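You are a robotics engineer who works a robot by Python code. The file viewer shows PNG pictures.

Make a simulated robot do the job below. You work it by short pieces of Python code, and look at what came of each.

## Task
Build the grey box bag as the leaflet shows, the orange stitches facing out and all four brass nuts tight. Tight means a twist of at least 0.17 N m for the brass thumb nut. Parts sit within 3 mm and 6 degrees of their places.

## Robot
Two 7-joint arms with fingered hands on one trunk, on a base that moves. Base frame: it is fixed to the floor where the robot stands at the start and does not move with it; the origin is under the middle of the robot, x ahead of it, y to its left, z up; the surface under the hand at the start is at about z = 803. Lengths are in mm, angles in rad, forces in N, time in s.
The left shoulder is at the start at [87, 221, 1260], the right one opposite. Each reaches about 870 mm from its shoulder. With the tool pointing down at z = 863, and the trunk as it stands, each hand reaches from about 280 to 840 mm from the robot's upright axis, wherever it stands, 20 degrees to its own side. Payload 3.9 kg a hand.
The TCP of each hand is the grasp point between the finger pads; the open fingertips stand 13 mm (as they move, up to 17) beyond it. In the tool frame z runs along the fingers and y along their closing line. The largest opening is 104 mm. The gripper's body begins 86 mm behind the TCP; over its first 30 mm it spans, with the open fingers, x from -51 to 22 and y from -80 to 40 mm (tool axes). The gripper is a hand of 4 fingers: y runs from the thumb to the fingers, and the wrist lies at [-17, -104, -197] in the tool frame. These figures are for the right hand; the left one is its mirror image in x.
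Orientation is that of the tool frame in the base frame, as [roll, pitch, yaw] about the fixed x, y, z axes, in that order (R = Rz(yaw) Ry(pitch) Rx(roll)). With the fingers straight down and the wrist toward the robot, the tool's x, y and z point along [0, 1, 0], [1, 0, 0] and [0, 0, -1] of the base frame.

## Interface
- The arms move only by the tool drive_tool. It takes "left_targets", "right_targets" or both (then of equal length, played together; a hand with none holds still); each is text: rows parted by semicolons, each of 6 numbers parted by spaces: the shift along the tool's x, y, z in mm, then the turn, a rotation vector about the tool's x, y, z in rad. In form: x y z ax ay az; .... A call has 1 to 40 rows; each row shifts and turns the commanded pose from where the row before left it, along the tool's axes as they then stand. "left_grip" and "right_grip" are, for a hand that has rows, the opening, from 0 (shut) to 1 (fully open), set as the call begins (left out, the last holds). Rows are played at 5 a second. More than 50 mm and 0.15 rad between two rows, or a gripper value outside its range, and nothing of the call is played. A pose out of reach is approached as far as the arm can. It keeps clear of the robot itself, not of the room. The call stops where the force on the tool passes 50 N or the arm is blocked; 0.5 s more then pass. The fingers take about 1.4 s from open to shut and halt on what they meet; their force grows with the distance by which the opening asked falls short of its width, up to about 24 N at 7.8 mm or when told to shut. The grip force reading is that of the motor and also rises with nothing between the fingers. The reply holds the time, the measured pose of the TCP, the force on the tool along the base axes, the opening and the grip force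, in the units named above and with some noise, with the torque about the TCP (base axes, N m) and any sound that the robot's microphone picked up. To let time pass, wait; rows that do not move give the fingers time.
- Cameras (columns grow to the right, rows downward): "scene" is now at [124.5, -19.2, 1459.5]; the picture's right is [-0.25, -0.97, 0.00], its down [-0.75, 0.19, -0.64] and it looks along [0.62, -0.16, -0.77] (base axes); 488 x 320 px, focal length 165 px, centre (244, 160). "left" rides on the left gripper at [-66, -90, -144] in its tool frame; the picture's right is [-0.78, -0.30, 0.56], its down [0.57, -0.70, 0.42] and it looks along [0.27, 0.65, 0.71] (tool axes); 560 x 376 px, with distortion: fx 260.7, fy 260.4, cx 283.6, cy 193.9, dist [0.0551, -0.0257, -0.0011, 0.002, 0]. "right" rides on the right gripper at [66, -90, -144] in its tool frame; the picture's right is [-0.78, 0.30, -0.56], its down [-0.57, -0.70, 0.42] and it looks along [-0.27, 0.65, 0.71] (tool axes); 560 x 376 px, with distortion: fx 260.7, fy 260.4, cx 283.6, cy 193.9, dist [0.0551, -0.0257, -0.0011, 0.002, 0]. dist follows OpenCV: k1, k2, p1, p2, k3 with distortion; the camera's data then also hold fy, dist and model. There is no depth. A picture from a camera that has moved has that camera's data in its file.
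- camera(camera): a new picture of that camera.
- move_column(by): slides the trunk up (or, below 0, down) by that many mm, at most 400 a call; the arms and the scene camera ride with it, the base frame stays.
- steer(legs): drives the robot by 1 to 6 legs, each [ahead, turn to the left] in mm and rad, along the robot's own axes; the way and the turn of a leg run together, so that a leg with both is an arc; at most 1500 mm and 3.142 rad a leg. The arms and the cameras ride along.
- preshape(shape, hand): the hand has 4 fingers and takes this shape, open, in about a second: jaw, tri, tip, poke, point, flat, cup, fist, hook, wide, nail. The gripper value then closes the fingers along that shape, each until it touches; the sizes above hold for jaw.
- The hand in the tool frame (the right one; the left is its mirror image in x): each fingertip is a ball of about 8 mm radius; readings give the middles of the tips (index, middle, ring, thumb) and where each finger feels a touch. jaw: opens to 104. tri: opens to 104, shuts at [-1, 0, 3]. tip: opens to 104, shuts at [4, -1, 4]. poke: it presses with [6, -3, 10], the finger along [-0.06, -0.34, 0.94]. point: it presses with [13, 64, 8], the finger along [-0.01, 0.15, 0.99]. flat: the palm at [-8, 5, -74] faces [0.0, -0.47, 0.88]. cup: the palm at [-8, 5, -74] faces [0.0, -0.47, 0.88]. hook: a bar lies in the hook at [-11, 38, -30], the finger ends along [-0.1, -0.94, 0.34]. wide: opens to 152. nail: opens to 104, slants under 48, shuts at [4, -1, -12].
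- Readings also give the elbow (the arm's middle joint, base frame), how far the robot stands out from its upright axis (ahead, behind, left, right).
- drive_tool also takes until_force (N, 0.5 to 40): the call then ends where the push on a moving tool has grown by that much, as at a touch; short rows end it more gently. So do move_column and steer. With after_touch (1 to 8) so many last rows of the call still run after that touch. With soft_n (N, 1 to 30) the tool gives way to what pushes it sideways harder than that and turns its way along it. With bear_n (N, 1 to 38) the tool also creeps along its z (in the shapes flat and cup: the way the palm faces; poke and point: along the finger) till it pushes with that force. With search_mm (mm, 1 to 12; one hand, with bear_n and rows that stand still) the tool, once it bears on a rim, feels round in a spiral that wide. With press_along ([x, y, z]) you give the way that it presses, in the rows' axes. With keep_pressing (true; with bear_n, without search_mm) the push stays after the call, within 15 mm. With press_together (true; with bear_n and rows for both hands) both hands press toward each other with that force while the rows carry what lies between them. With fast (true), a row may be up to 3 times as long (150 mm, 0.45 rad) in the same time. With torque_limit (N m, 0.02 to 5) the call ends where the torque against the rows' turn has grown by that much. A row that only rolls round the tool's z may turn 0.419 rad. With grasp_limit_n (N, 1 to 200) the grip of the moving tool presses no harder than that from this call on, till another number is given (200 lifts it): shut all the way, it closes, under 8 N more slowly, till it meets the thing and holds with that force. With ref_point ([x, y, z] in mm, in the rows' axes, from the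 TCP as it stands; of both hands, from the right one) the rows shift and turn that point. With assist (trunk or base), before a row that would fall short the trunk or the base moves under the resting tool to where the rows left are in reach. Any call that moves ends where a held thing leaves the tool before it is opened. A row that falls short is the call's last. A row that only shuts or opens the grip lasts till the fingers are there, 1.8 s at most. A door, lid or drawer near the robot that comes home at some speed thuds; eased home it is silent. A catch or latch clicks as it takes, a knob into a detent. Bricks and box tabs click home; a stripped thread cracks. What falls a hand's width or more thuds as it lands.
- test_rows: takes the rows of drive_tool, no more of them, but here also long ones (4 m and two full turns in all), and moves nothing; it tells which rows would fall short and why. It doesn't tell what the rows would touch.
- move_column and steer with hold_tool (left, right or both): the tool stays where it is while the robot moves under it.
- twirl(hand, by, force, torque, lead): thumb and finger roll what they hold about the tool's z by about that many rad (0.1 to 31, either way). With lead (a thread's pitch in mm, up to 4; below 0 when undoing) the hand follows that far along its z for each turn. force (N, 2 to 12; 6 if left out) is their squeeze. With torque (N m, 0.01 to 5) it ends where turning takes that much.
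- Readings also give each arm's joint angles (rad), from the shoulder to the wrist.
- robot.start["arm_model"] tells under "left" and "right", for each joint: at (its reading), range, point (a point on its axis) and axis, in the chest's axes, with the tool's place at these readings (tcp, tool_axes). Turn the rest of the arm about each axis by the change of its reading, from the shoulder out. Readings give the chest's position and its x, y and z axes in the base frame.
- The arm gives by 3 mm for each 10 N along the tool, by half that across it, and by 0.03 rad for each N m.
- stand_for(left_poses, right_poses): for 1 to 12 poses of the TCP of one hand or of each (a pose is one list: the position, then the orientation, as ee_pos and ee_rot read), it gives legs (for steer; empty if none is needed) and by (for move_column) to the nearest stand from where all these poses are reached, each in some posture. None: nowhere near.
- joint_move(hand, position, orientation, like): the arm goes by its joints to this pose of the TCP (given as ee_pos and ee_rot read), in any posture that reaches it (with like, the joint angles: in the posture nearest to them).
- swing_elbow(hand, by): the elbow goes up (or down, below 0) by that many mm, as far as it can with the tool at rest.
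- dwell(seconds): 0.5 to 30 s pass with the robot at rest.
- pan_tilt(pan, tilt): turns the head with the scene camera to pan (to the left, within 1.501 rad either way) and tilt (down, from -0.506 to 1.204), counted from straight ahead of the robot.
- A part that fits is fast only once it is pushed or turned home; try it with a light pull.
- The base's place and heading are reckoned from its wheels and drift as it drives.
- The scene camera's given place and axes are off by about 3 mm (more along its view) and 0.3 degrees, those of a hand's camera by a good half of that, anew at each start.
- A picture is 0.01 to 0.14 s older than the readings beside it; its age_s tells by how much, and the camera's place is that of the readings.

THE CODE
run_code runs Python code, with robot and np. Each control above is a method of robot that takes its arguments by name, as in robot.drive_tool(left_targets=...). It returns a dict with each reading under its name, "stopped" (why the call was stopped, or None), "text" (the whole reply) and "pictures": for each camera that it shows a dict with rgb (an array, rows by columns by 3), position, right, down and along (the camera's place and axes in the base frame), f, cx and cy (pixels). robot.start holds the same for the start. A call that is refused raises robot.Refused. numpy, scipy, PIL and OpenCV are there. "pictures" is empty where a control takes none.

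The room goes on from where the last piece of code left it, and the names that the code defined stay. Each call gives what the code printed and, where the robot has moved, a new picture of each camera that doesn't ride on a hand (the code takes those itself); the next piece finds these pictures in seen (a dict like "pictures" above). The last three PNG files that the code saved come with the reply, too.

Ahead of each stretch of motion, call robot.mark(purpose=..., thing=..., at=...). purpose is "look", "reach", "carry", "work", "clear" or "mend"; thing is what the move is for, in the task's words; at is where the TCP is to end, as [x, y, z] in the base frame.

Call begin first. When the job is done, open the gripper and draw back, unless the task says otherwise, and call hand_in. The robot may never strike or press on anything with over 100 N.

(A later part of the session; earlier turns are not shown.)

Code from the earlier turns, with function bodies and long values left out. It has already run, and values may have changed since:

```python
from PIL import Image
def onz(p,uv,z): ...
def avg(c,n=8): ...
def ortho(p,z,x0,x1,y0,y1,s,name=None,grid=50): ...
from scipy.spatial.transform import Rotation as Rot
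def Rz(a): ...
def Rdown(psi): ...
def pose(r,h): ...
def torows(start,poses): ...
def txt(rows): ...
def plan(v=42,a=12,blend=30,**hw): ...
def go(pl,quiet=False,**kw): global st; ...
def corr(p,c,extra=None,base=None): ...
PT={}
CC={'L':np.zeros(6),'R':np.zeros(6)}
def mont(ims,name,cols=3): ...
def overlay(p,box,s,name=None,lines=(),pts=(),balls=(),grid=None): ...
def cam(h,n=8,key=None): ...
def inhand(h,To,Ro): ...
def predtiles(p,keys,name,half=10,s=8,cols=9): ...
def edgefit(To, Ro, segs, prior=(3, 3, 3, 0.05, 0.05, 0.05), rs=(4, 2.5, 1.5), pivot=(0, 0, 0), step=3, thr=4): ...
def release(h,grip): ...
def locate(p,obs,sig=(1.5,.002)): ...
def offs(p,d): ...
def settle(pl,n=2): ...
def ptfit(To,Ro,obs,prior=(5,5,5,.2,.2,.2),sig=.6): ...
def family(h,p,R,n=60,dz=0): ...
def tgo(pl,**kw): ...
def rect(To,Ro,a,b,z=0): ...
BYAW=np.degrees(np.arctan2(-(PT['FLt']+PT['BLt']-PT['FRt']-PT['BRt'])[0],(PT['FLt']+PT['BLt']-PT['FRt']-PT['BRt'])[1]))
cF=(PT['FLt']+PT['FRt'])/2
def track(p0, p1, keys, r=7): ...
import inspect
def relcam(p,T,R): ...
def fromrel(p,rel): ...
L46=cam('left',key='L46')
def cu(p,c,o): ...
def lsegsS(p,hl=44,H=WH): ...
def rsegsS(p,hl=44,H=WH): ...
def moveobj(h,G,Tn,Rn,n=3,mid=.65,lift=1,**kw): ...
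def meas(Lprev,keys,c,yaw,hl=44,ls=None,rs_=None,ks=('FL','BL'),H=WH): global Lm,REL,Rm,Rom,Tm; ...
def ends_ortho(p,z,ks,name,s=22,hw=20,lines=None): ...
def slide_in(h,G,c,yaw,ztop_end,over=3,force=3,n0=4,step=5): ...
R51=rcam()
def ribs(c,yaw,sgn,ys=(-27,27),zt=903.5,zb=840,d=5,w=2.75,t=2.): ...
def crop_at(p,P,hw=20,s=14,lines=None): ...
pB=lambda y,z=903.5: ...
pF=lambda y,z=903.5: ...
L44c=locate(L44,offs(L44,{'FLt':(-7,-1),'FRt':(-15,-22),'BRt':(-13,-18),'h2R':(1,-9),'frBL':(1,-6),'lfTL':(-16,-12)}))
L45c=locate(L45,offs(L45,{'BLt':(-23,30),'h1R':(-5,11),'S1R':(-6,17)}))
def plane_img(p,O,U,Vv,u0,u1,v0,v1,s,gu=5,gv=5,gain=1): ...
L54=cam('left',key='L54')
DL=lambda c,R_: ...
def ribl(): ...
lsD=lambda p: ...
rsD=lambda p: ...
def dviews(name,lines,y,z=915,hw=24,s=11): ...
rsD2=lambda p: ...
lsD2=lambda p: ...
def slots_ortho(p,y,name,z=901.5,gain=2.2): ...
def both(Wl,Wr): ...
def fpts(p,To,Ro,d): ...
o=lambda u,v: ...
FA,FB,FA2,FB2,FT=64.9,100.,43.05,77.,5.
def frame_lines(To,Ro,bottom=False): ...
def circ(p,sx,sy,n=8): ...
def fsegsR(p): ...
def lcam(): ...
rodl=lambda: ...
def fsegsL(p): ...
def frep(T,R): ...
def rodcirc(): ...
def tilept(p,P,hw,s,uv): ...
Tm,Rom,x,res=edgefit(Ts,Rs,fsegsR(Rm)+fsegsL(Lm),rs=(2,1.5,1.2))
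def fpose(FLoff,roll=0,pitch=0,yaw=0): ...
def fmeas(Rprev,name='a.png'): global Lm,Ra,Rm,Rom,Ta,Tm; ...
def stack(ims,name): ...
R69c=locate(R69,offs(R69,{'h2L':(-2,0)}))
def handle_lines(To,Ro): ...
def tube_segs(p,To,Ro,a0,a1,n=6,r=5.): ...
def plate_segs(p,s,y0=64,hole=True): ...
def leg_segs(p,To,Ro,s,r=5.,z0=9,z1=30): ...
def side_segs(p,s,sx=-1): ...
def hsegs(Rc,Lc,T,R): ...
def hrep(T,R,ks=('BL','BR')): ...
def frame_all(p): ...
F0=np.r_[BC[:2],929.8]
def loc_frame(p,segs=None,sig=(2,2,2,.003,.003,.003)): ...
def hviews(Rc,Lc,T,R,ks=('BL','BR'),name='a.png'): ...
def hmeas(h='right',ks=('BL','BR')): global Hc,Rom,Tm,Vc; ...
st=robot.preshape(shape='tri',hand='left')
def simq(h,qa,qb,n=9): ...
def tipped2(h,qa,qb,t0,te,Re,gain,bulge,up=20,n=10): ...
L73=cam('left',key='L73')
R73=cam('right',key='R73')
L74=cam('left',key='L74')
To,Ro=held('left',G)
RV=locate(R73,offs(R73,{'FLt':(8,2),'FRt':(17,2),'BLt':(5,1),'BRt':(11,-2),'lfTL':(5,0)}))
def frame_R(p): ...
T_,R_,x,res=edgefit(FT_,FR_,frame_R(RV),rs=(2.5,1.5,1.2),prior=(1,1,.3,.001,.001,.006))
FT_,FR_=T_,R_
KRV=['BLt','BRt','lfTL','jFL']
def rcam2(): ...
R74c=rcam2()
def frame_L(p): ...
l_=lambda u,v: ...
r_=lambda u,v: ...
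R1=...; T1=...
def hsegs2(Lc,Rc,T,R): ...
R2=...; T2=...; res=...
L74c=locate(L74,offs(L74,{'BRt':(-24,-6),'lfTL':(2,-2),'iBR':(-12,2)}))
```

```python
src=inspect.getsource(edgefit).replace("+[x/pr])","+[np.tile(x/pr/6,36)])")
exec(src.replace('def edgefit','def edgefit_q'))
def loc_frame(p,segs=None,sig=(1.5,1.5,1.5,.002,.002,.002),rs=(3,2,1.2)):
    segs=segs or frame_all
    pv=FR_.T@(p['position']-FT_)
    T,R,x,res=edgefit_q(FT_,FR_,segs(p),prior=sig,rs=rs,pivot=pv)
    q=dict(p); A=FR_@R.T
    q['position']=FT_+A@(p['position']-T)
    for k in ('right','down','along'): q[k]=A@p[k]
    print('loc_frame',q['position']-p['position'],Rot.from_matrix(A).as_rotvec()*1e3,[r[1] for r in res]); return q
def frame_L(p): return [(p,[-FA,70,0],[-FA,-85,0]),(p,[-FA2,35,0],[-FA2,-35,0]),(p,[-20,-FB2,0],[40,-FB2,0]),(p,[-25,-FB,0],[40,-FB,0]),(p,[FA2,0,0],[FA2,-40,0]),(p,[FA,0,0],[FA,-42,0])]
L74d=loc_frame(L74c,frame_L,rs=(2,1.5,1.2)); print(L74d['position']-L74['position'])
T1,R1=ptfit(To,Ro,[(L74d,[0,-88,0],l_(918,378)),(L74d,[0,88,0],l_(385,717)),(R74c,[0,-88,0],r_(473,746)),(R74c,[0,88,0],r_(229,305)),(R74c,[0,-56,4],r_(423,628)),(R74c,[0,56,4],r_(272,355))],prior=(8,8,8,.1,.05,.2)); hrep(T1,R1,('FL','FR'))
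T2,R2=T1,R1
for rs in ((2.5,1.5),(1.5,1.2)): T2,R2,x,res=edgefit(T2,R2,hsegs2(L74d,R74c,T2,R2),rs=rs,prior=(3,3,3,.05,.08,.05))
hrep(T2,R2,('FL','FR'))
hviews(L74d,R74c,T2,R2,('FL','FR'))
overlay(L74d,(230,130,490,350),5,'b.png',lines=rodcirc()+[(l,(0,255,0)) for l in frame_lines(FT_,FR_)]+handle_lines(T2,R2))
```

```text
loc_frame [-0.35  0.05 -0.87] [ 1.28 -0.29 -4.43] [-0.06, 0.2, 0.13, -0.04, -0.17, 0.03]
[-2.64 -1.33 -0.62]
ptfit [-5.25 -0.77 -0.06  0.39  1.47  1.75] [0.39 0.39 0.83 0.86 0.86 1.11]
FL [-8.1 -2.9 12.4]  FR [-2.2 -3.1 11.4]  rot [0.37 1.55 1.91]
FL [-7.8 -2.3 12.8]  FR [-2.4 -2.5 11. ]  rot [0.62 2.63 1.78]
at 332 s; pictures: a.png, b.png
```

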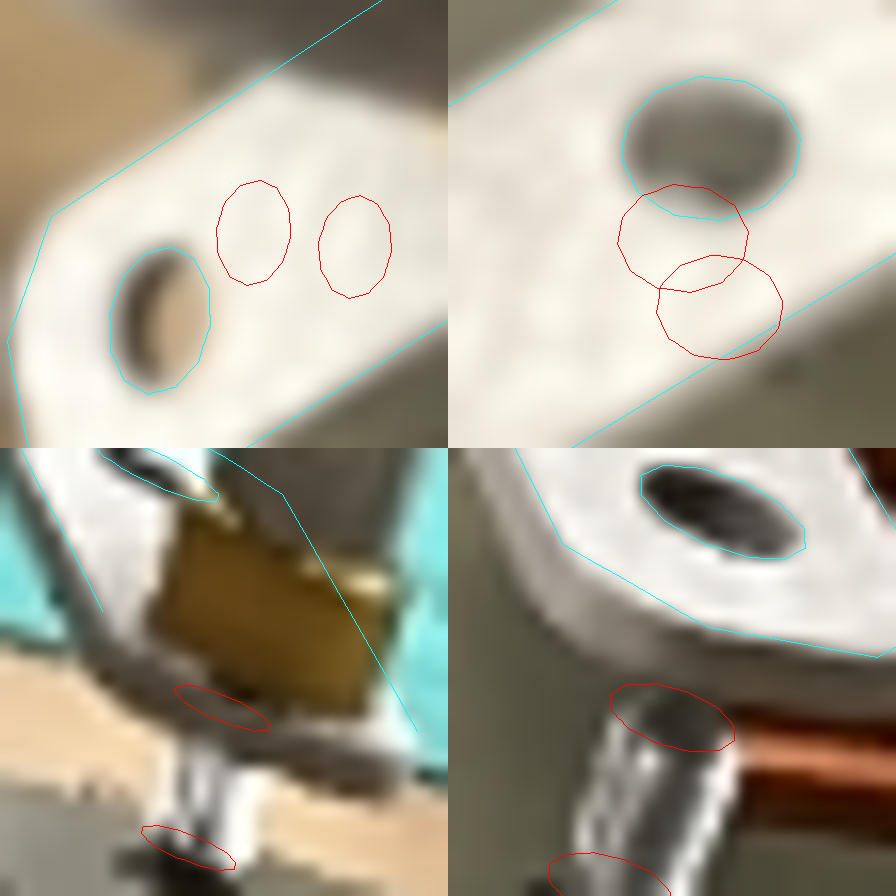

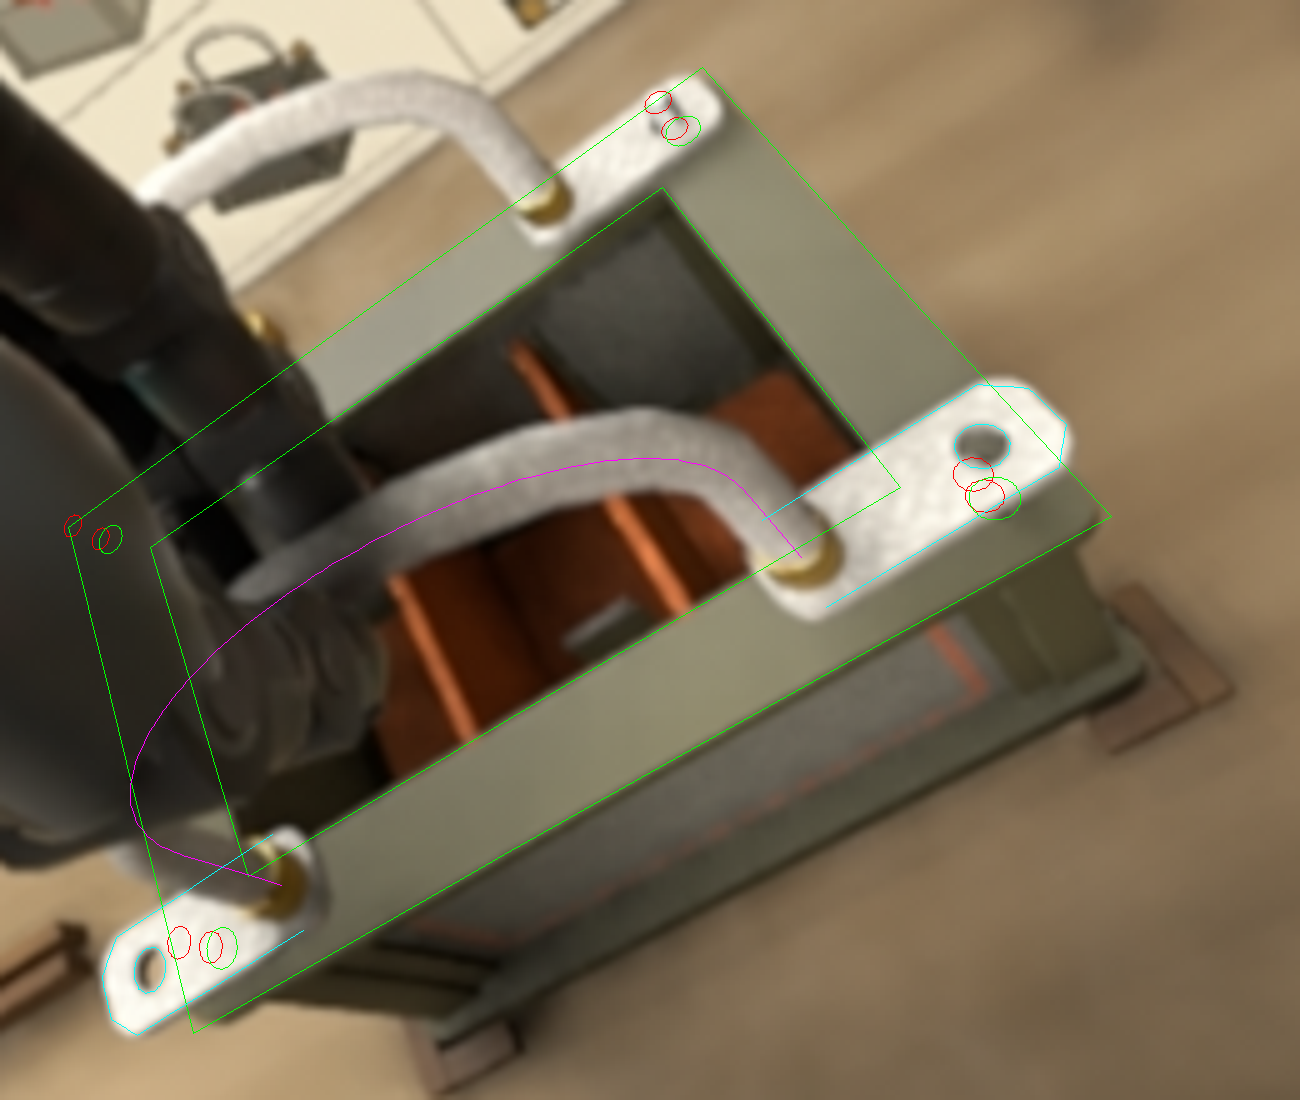

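```python
PTH=3.8
RELH=relcam(L74d,T2,R2); G=inhand('left',T2,R2)
moveobj('left',G,np.r_[cF[:2],943+2.5+PTH],Rz(BYAW),n=3)
def hmeas2(ks=('FL','FR')):
    global Hc,Vc,Tm,Rom
    q=cam('left'); q=locate(q,track(Hc,q,['BRt','iBR','lfTL'])); Hc=loc_frame(q,frame_L,rs=(1.5,1.2)); Vc=rcam2()
    To,Ro=fromrel(Hc,RELH); hrep(To,Ro,ks)
    Tm,Rom,x,res=edgefit(To,Ro,hsegs2(Hc,Vc,To,Ro),rs=(2.5,1.5,1.2),prior=(3,3,3,.05,.08,.05)); hrep(Tm,Rom,ks)
    hviews(Hc,Vc,Tm,Rom,ks)
Hc=L74d; hmeas2()
```

```text
t 333.5 stopped None
left [ 533.2 -169.4 1028.9] [3.092, 0.01, 1.506] F [-0.4 -0.1 -1. ] M [-0.03, 0.03, 0.0] w 5.7 g 13.5
left joints allow a turn about the tool's z of: [2.269, -1.047]
left_mean force [0.34, 0.2, -0.49]
left_touch [[-7.7, 3.1, 3.8], [11.8, 2.4, 3.0], None, [0.4, -7.0, 2.6]]
tracked ['BRt', 'iBR', 'lfTL']
locate [-2.54 -2.69  0.69  1.72 -1.21 -4.32] [0.11 0.28 0.74]
loc_frame [ 0.69 -0.16 -1.88] [-0.18 -0.12  0.19] [-0.08, 0.25, 0.07, -0.08, -0.2, 0.04]
tracked ['BLt', 'BRt', 'lfTL', 'jFL']
locate [-0.01 -0.03 -0.07 -0.02 -0.04 -0.03] [0.13 0.1  0.04 0.07]
FL [0.1 1.1 3.4]  FR [0.3 1.  3.1]  rot [ 0.15 -0.27  0.04]
FL [-0.1  1.1  3.6]  FR [-0.2  1.   3.8]  rot [-0.02 -0.04 -0.05]
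at 333 s; pictures: scene, a.png
```

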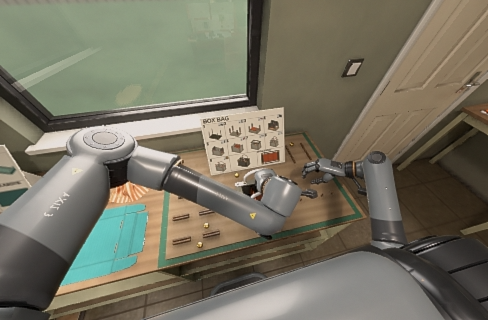

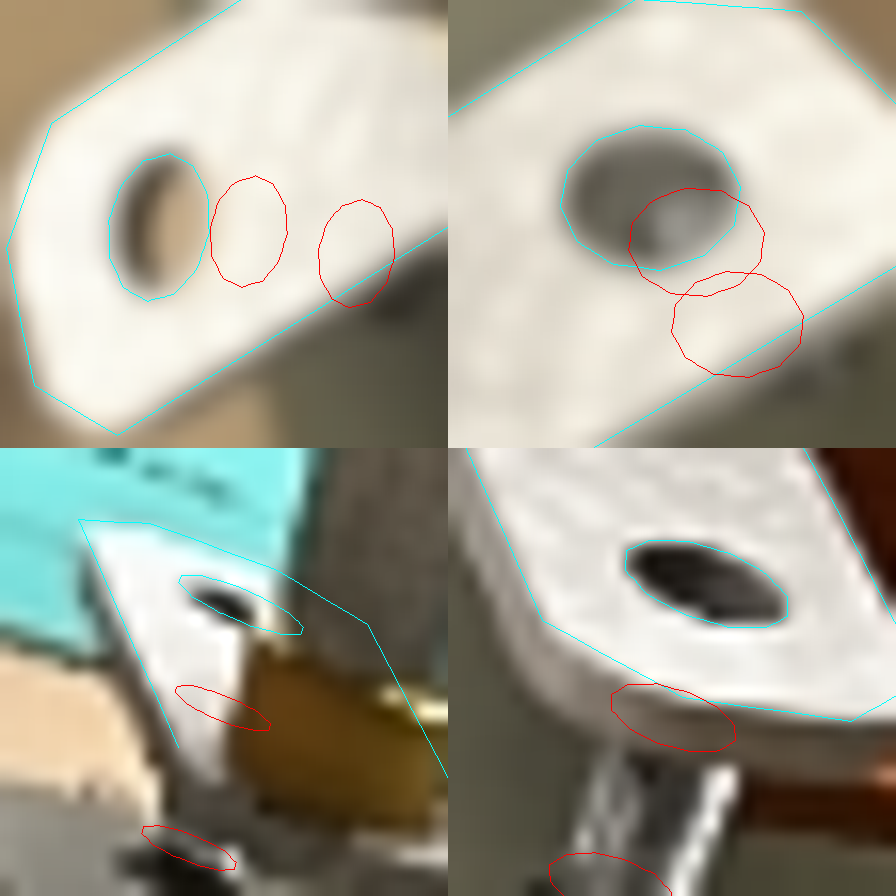

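```python
RELH=relcam(Hc,Tm,Rom)
t,R=pose(st,'left')
go(settle({'left_targets':txt(torows((t,R),[(t+[.15,-.7,-z],R) for z in (1.2,2.4,3.6,5.2,7.2)]))},2),until_force=2)
hmeas2()
```

```text
t 335.0 stopped None
left [ 533.9 -171.3 1022.9] [3.092, 0.01, 1.506] F [ 0.2  0.  -1.1] M [0.01, 0.01, -0.03] w 5.7 g 13.6
left joints allow a turn about the tool's z of: [2.269, -1.047]
left_mean force [0.32, 0.32, -0.26]
left_touch [[-8.1, 4.8, 4.2], [10.2, 3.1, 2.7], None, [1.1, -6.7, 1.5]]
tracked ['BRt', 'iBR', 'lfTL']
locate [-1.91 -2.06 -0.16  1.49 -0.51 -4.51] [0.18 0.2  0.66]
loc_frame [ 0.83 -0.16 -1.42] [-0.48 -0.58  0.8 ] [-0.1, 0.23, 0.1, -0.08, -0.22, 0.11]
tracked ['BLt', 'BRt', 'lfTL', 'jFL']
locate [-0.01 -0.01 -0.05  0.06  0.02 -0.05] [0.12 0.11 0.02 0.02]
FL [ 1.3 -0.2 -2.9]  FR [ 1.2 -0.3 -2.6]  rot [-0.05 -0.03 -0.02]
FL [ 1.4 -0.2 -3.2]  FR [ 1.1 -0.3 -2.5]  rot [-0.18 -0.02 -0.09]
at 335 s; pictures: scene, a.png
```

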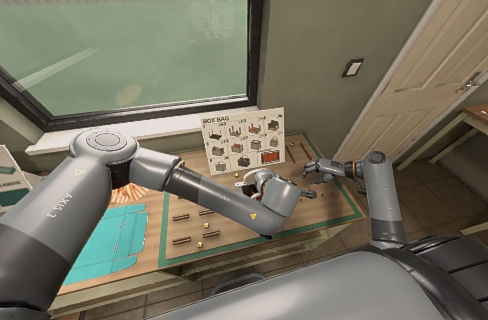

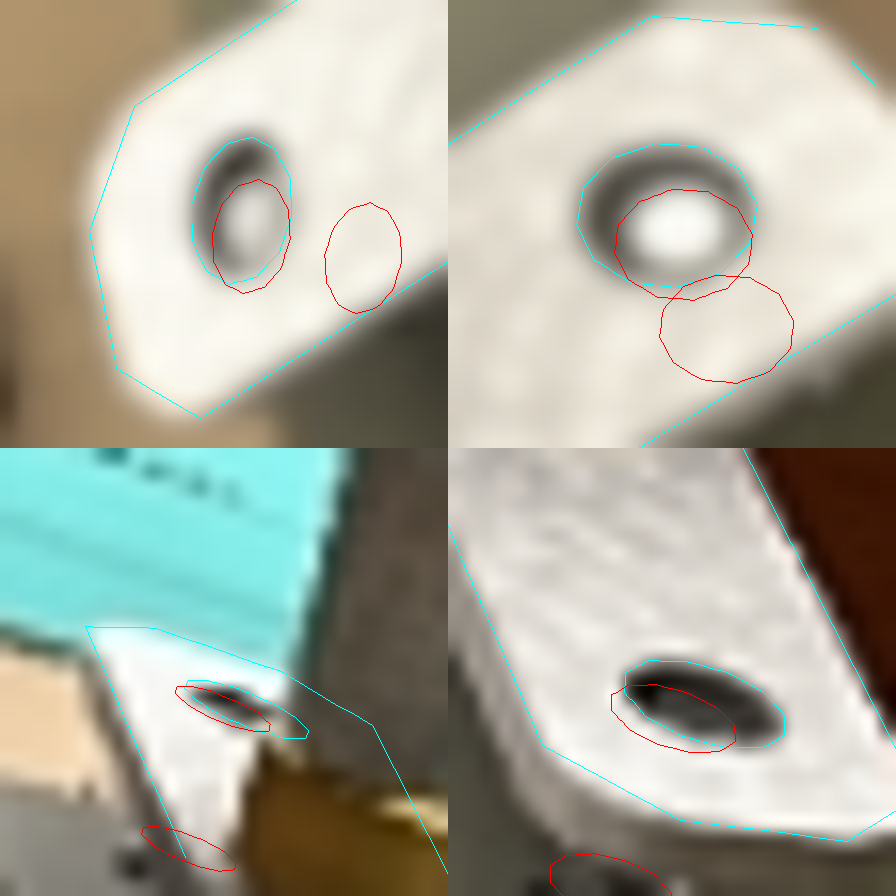

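```python
t,R=pose(st,'left')
go({'left_targets':txt(torows((t,R),[(t+[-.5,0,-z],R) for z in (2.5,5.5,8,10,12,13.5)]))},until_force=2.5)
L75=cam('left',key='L75'); R75=rcam2()
overlay(R75,(60,20,320,230),4.5,'a.png',lines=handle_lines(np.r_[cF[:2],933.9],Rz(BYAW))[1:])
def nutcirc(c,z0=812.7,r=10,h=9.5):
    a=np.linspace(0,2*np.pi,25); return [np.c_[c[0]+r*np.cos(a),c[1]+r*np.sin(a),z+0*a] for z in (z0,z0+h)]
N2=np.array([540,80.]); N3=np.array([472,117.]); N1=np.array([763,-109.])
it=[(L45c,N2),(L46,N2),(L54,N2),(R51,N2),(L54,N3),(R51,N3),(R69c,N1),(L73,N1),(L45c,N1)]
mont([crop_at(p,np.r_[n,818],22,8,nutcirc(n)) for p,n in it],'b.png',3)
```

```text
t 336.9 stopped stopped in row 6 (left hand): the force on the tool changed by as much as was asked; the commanded pose now lies on the row's line, as far along as the tool got
left [ 534.3 -171.2 1012.1] [3.092, 0.01, 1.506] F [0.  0.  0.6] M [0.02, 0.01, -0.01] w 5.2 g 14.0
left joints allow a turn about the tool's z of: [2.443, -1.047]
stopped in row 6 (left hand): the force on the tool changed by as much as was asked; the commanded pose now lies on the row's line, as far along as the tool got
left_touch [[-7.5, 3.7, 2.7], [11.3, 3.2, 2.6], None, [0.7, -6.9, 1.6]]
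tracked ['BLt', 'BRt', 'lfTL', 'jFL']
locate [-0.09  0.02  0.05  0.03 -0.06  0.07] [0.07 0.05 0.05 0.08]
at 337 s; pictures: scene, a.png, b.png
```

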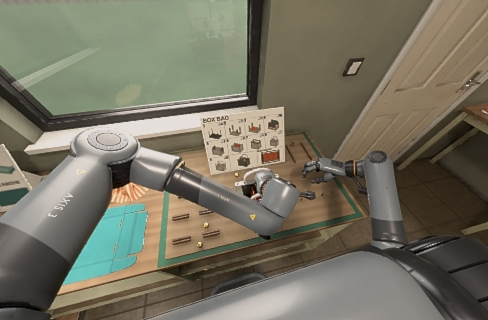

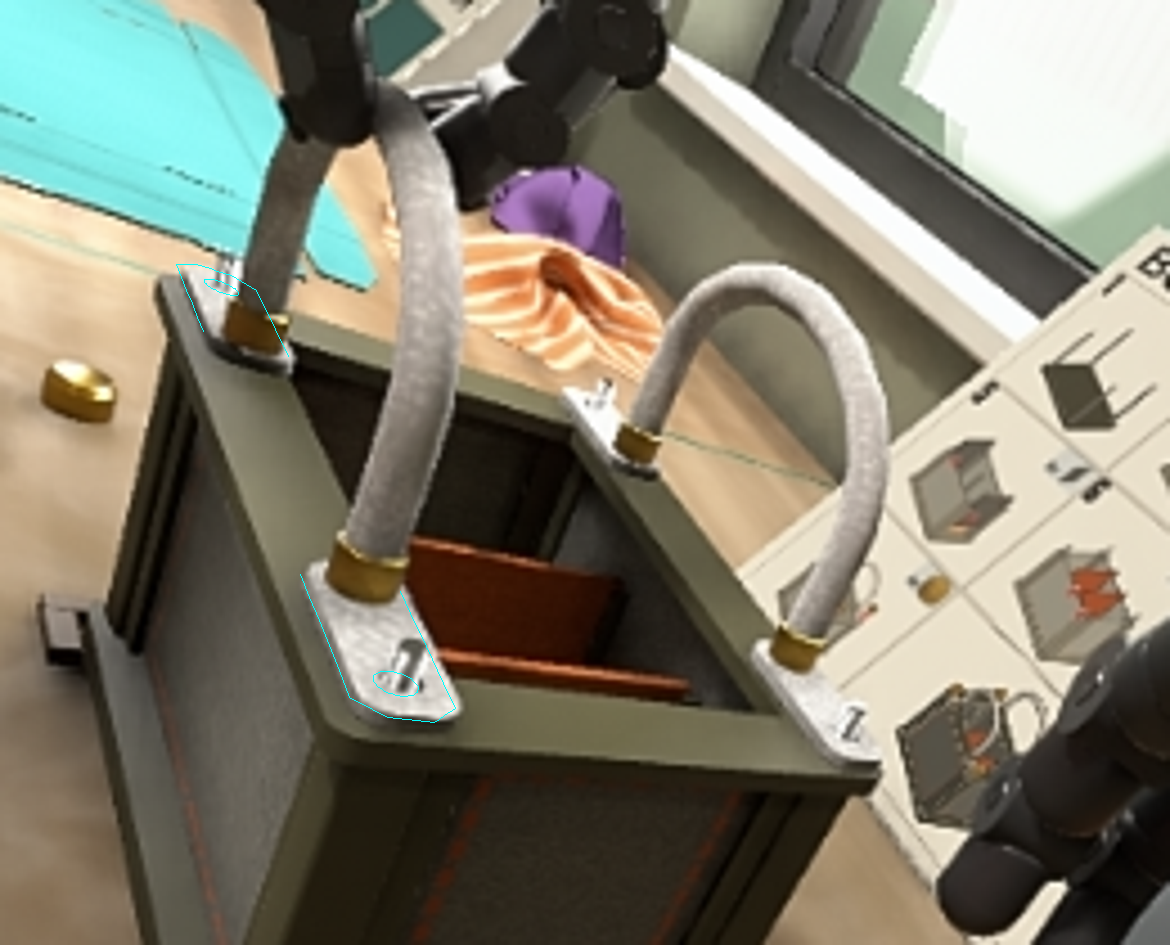

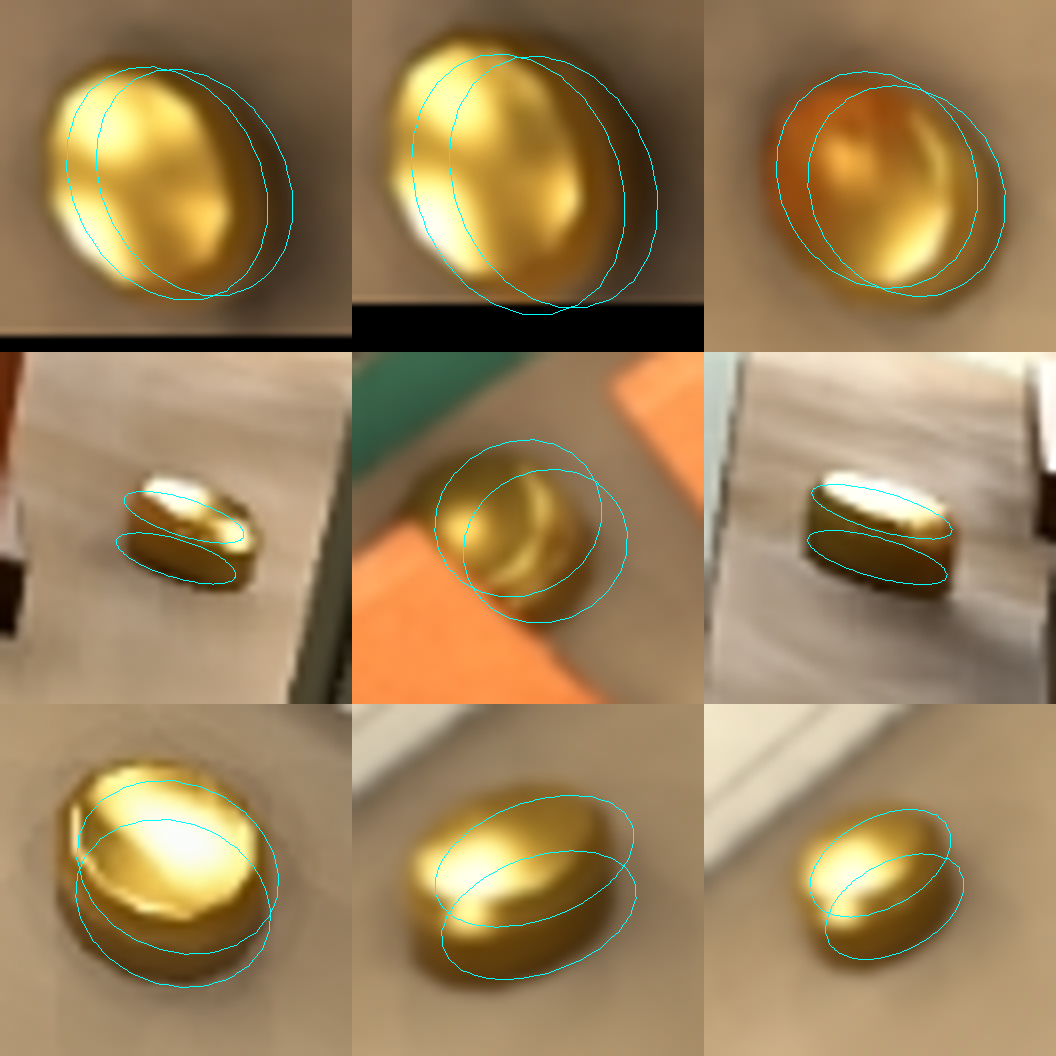

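```python
import inspect
S=robot.camera(camera='scene')['pictures']['scene']
Image.fromarray(S['rgb']).resize((1464,960),Image.BICUBIC).save('s.png')
r=avg('right'); Image.fromarray(r['rgb']).resize((1120,752),Image.BICUBIC).save('r.png')
l=avg('left'); Image.fromarray(l['rgb']).resize((1120,752),Image.BICUBIC).save('l.png')
```

```text
at 337 s; pictures: s.png, r.png, l.png
```

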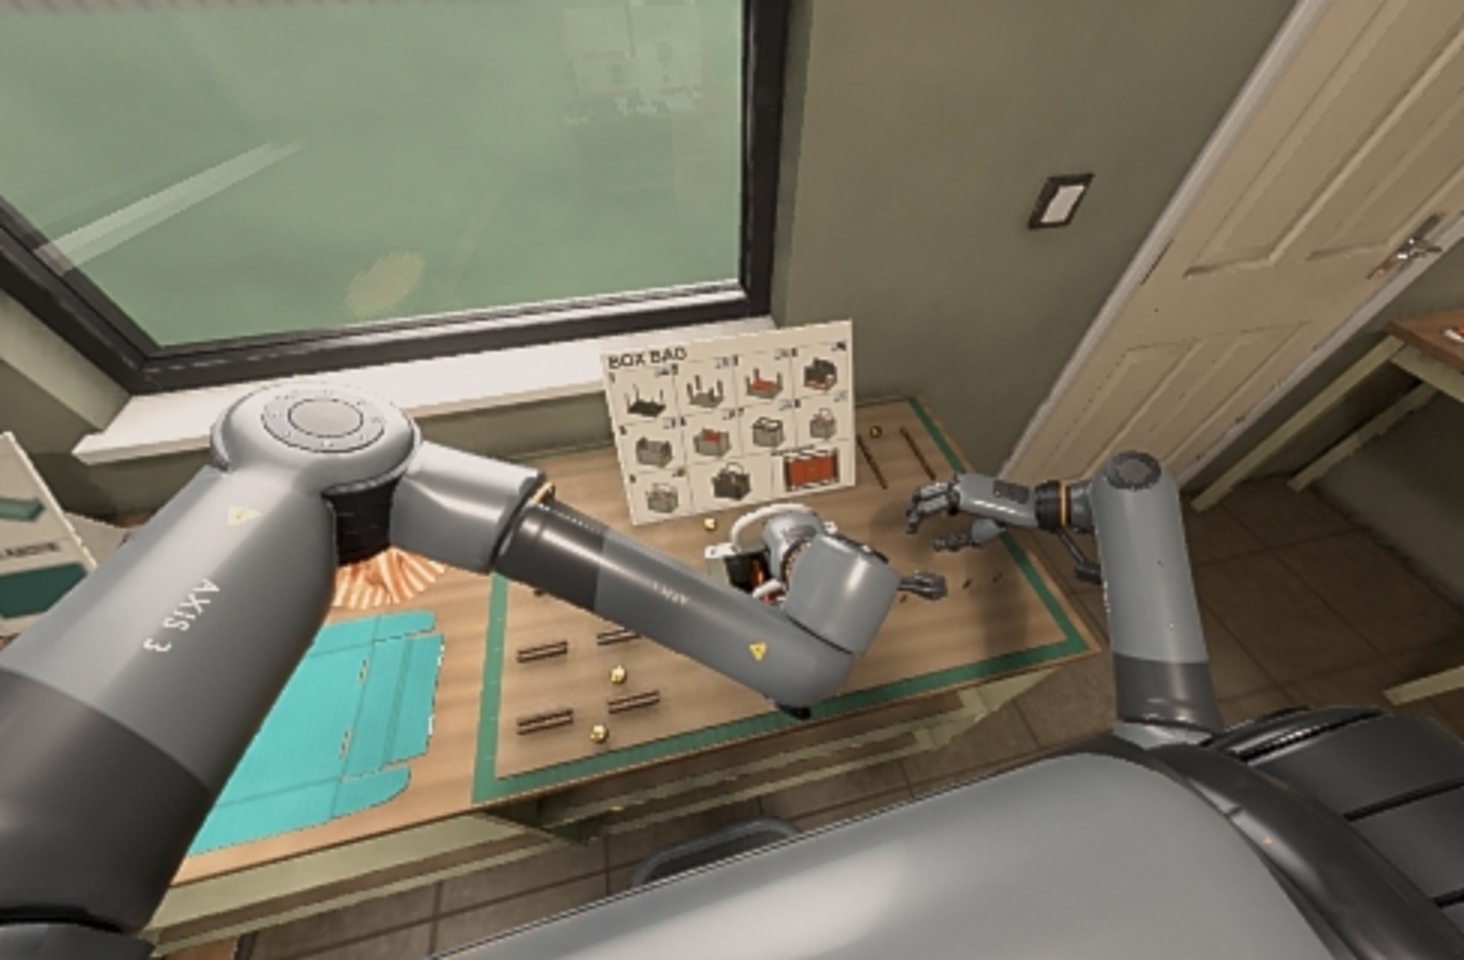

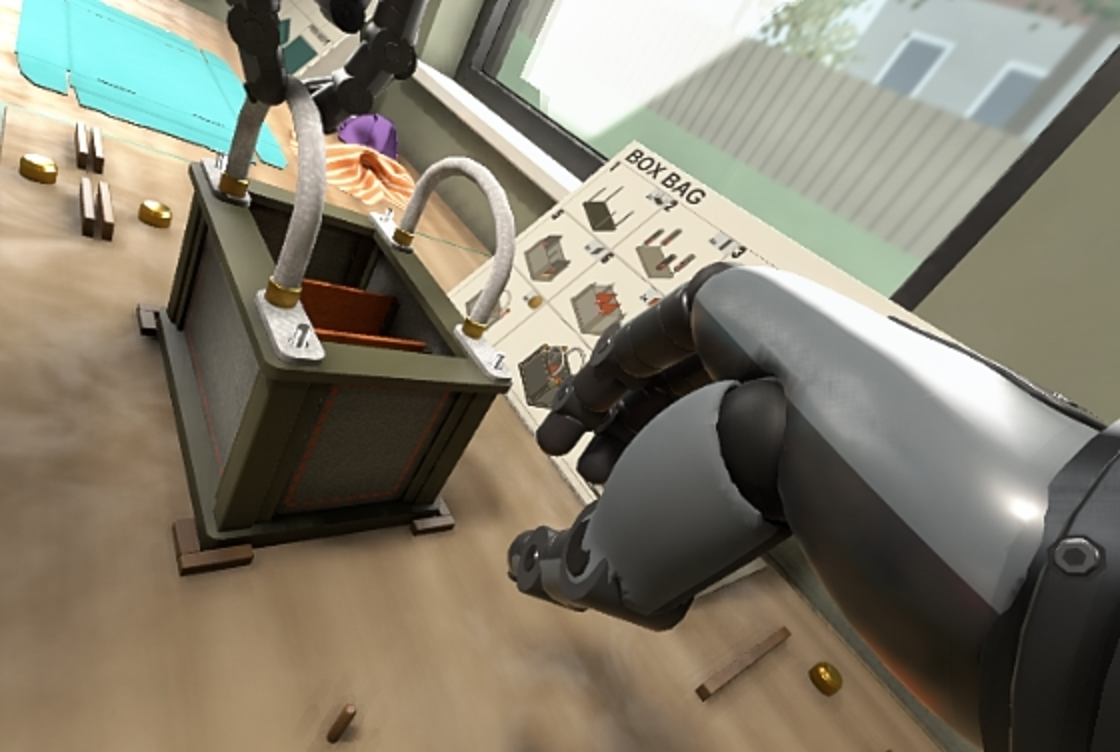

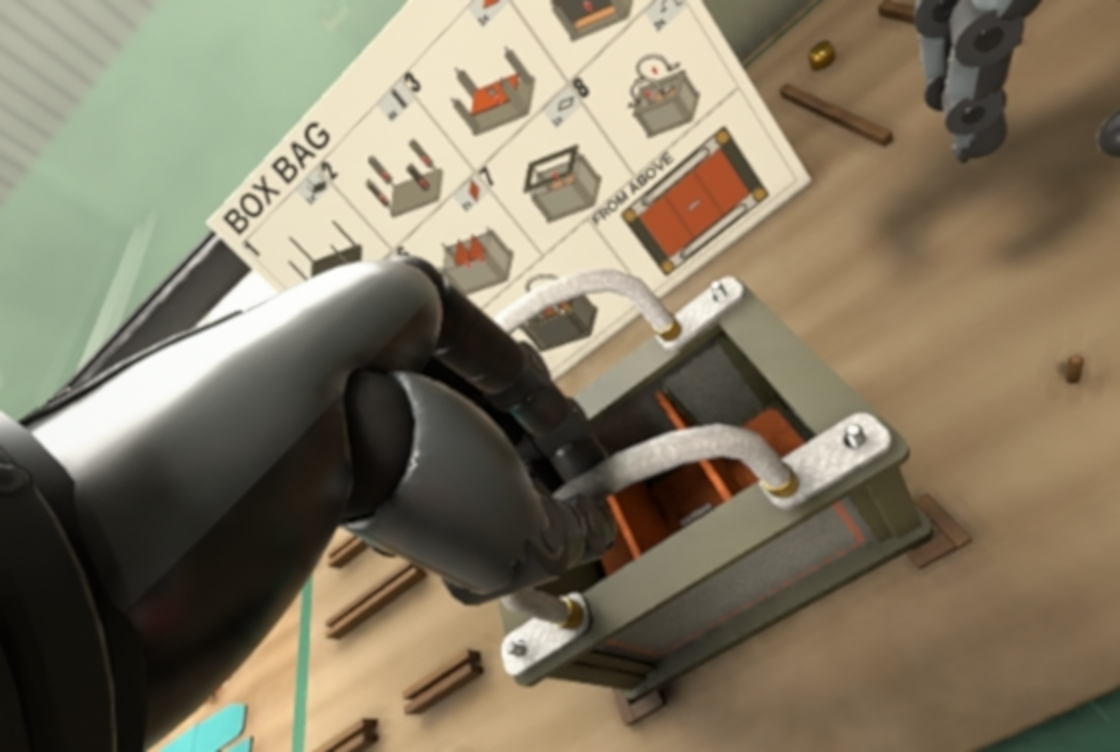

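```python
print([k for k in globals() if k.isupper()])
print(CC.keys())
S0=avg('scene',16)
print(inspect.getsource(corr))
Rr=rcam2()
ims=[]
nuts={'N2':(541.5,81),'N3':(471.5,114.5)}
L=sum([nutcirc(c) for c in nuts.values()],[])
a=ortho(Rr,824,440,630,20,220,4,grid=20)
Sx=corr(S0,CC['S']) if 'S' in CC else S0
b=ortho(Sx,824,440,630,20,220,4,grid=20)
mont([a,b],'a.png',2)
mont([crop_at(Rr,[*nuts[k],818],16,20,L) for k in nuts]+[crop_at(Sx,[*nuts[k],818],16,20,L) for k in nuts],'b.png',2)
```

```text
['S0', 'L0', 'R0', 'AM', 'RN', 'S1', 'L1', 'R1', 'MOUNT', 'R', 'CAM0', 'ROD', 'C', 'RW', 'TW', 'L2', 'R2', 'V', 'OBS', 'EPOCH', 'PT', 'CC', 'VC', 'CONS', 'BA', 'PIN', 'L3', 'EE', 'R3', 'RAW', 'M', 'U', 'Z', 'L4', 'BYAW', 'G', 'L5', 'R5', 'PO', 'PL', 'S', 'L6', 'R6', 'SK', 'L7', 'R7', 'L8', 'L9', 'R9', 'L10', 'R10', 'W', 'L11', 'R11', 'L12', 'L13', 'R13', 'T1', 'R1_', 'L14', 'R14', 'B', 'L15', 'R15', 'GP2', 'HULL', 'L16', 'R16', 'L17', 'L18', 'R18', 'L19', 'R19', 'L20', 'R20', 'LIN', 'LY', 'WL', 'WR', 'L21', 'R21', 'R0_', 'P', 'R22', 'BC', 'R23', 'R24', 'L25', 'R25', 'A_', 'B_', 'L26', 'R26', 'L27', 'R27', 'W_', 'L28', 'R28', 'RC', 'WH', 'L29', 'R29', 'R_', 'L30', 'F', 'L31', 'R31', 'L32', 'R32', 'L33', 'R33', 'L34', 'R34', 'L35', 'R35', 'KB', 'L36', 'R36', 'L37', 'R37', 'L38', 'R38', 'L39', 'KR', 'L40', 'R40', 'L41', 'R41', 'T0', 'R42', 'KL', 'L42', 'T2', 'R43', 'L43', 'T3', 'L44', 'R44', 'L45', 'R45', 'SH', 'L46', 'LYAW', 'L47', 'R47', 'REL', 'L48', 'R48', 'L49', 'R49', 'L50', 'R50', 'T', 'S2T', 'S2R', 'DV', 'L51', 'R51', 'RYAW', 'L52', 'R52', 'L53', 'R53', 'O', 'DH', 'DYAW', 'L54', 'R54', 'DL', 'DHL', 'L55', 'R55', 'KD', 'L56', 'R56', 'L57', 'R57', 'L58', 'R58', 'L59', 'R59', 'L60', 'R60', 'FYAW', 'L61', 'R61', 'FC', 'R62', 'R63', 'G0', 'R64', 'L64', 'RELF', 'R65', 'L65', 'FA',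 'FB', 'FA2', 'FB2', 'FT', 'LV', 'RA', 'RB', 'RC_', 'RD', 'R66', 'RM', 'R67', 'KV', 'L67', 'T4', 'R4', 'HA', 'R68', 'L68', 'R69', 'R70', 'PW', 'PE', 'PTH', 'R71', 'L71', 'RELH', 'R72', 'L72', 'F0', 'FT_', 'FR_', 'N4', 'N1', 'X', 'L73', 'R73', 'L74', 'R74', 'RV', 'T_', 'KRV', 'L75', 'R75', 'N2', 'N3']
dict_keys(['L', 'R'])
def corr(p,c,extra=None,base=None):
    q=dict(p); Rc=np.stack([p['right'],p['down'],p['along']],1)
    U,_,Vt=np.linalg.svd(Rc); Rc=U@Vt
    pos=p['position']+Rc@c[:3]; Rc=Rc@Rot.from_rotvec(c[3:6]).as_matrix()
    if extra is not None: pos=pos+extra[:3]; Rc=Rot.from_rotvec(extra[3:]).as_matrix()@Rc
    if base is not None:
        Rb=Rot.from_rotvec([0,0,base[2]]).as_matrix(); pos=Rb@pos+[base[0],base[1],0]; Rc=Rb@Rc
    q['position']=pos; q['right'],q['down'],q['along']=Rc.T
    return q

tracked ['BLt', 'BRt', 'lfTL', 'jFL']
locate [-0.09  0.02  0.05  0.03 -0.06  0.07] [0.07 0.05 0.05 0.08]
at 337 s; pictures: a.png, b.png
```

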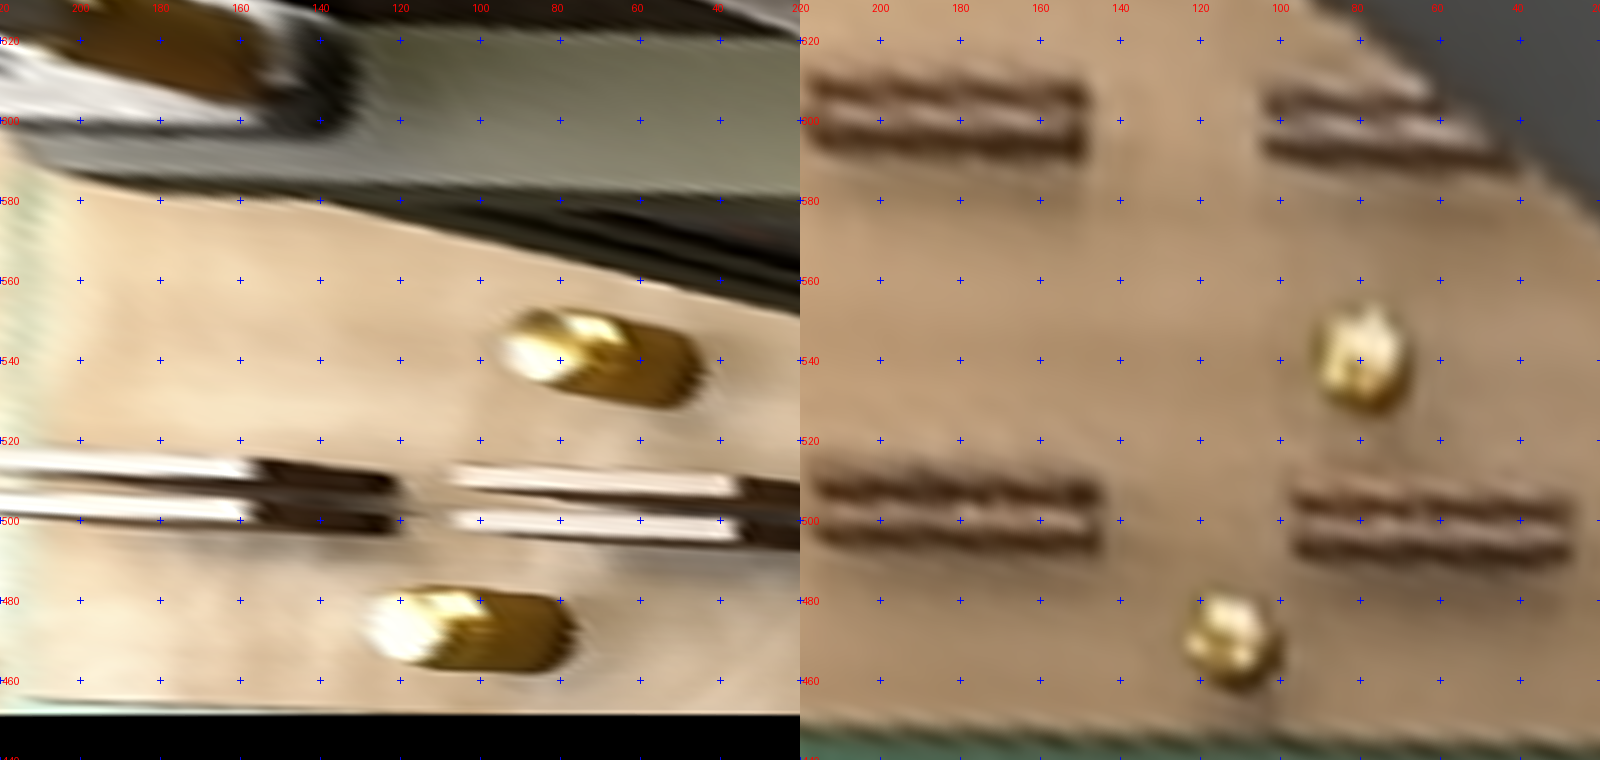

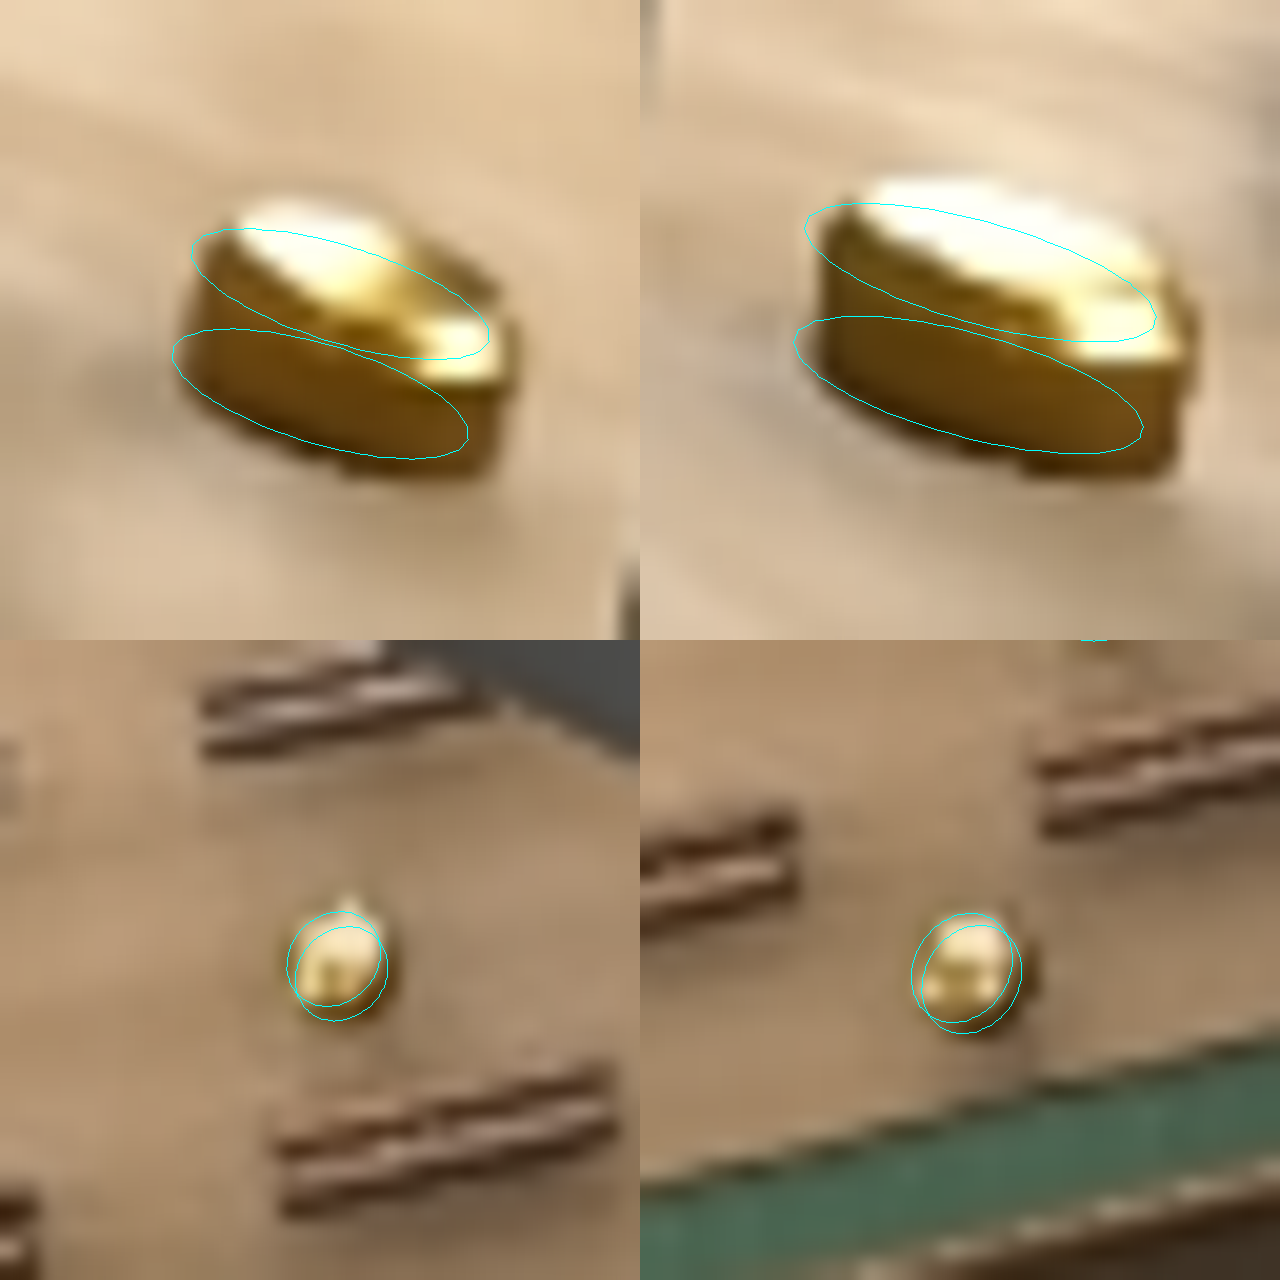

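```python
N2=np.array([543.,80.]); N3=np.array([473.,113.])
t,R=pose(st,'left')
def nailtcp(h,c,psi,z):
    R=Rdown(psi); pc=np.array([4.3 if h=='right' else -4.3,-1.5,0]); p=np.array([c[0],c[1],z])-R@pc; return p,R
print(Rdown(0), Rz(90))
for psi in (-42,-50,-62):
    f=family('left',*nailtcp('left',N2,np.radians(psi) if abs(Rz(90)[0,0])>.01 else psi,807),n=20); print(psi,[(round(o[0],2),np.round(o[1],2)) for o in f[:2]])
```

```text
[[ 0.  1.  0.]
 [ 1.  0.  0.]
 [ 0.  0. -1.]] [[ 0. -1.  0.]
 [ 1.  0.  0.]
 [ 0.  0.  1.]]
-42 [(np.float64(0.66), array([ 0.61,  0.97, -1.65,  1.86, -0.15, -0.52,  1.28])), (np.float64(0.63), array([ 0.28,  0.89, -1.28,  1.89,  0.05, -0.59,  0.8 ]))]
-50 [(np.float64(0.69), array([ 0.76,  0.98, -1.79,  1.82, -0.18, -0.39,  1.32])), (np.float64(0.66), array([ 0.59,  0.98, -1.61,  1.85, -0.02, -0.43,  1.04]))]
-62 [(np.float64(0.71), array([ 0.8 ,  0.98, -1.81,  1.81,  0.01, -0.25,  1.  ])), (np.float64(0.71), array([ 0.84,  0.98, -1.86,  1.78, -0.1 , -0.23,  1.14]))]
at 337 s; pictures: none, as the robot has not moved
```

```python
t,R=pose(st,'left')
p1,R1n=nailtcp('left',N2,-42,880)
Wl=[(t+[0,0,48],R),(np.array([t[0],-40,t[2]+48]),Rdown(-8)),(np.array([p1[0],p1[1]-10,985]),Rdown(-30)),(p1,R1n)]
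pl=settle(plan(left=Wl,v=42,a=12,blend=25),2)
print(robot.test_rows(**pl)['text'][:300])
robot.mark(purpose='clear',thing='front handle',at=(t+[0,0,48]).tolist())
release('left',0.27); print(st['left_width'],st['left_contact_force'],st['left_touch'])
t,R=pose(st,'left')
Wl[0]=(t+[0,0,48],R)
pl=settle(plan(left=Wl,v=42,a=12,blend=25),2)
robot.mark(purpose='reach',thing='brass nut',at=p1.tolist())
tgo(pl)
st=robot.preshape(shape='nail',hand='left'); print(st['text'])
L76=cam('left',key='L76')
overlay(L76,(0,0,560,376),2,'l.png',lines=nutcirc(N2,r=11,h=11)+nutcirc(N3,r=11,h=11))
Rr=rcam2(); overlay(Rr,(0,0,560,376),2,'r.png')
```

```text
every row is in reach
left fingertips at the last pose, as now bent (base frame): [[548.0, 70.0, 875.0], [560.0, 85.0, 875.0], [564.0, 107.0, 943.0], [537.0, 91.0, 876.0]]
Traceback (most recent call last):
  File "code213", line 7, in <module>
    release('left',0.27); print(st['left_width'],st['left_contact_force'],st['left_touch'])
                                                                          ~~^^^^^^^^^^^^^^
KeyError: 'left_touch'
at 338 s; pictures: scene
```

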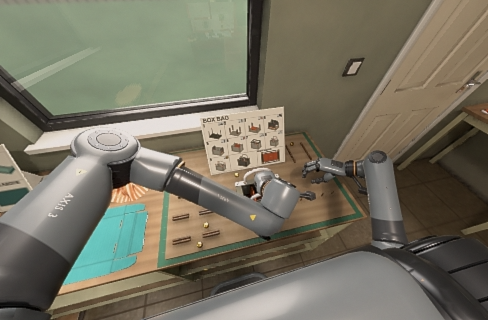

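```python
print(st['left_width'],st['left_contact_force'])
t,R=pose(st,'left')
Wl[0]=(t+[0,0,48],R)
pl=settle(plan(left=Wl,v=42,a=12,blend=25),2)
robot.mark(purpose='reach',thing='brass nut',at=p1.tolist())
tgo(pl)
st=robot.preshape(shape='nail',hand='left'); print(st['text'])
L76=cam('left',key='L76')
overlay(L76,(0,0,560,376),2,'l.png',lines=nutcirc(N2,r=11,h=11)+nutcirc(N3,r=11,h=11))
Rr=rcam2(); overlay(Rr,(0,0,560,376),2,'r.png')
```

```text
26.7 [-0.3, -0.1, 0.0]
t 341.4 stopped None
left [548.3  81.  877.4] [-3.135, -0.002, 0.835] F [ 0.1 -0.1 -0.5] M [0.0, 0.0, -0.01] w 27.1 g 0.0
left joints allow a turn about the tool's z of: [5.76, -2.094]
left_mean force [0.02, -0.29, -0.03]
time: 342.3
left_ee_pos: [548.3, 81.3, 877.8]
left_ee_rot: [-3.137, -0.002, 0.839]
left_contact_force: [0.5, 1.5, -0.3]
left_moment: [-0.01, 0.02, -0.03]
left_width: 103.8
left_grasp_force: 0.0
left_shape: nail
left_fingertips: [[-11.7, 58.9, 4.0], [10.7, -1.7, -42.2], [30.0, -6.6, -53.7], [0.4, -60.3, 1.2]]
left_joint angles: [1.155, 1.056, -2.114, 2.059, -0.218, -0.562, 1.714]
left_elbow: [438.2, 419.6, 1300.6]
right_ee_pos: [574.0, -381.1, 966.1]
right_ee_rot: [2.703, -0.152, 2.403]
right_contact_force: [-0.9, -0.9, -0.1]
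right_moment: [0.01, -0.02, -0.02]
right_width: 27.2
right_grasp_force: 0.0
right_shape: tri
right_fingertips: [[9.1, 21.8, 3.8], [-11.5, 21.8, 4.5], [-29.6, -6.8, -54.8], [-0.2, -23.0, 3.2]]
right_joint angles: [-0.194, 0.401, 0.541, 1.838, 1.51, -1.513, -1.044]
right_elbow: [184.1, -354.2, 1076.9]
trunk travel left (down, up): [-791.0, 149.0]
robot x, y, heading: [147.3, -3.7, 0.001]
stands out: [477.0, 235.0, 502.0, 594.0]
chest position: [146.0, -0.5, 1335.4]
chest axes: [[1.0, 0.0003, -0.0001], [-0.0003, 1.0, 0.0], [0.0001, 0.0, 1.0]]
head pan, tilt: [-0.251, 0.88]
tracked ['BLt', 'BRt', 'lfTL', 'jFL']
locate [-0.11  0.03  0.04  0.02 -0.07  0.09] [0.04 0.03 0.06 0.06]
at 342 s; pictures: scene, l.png, r.png
```

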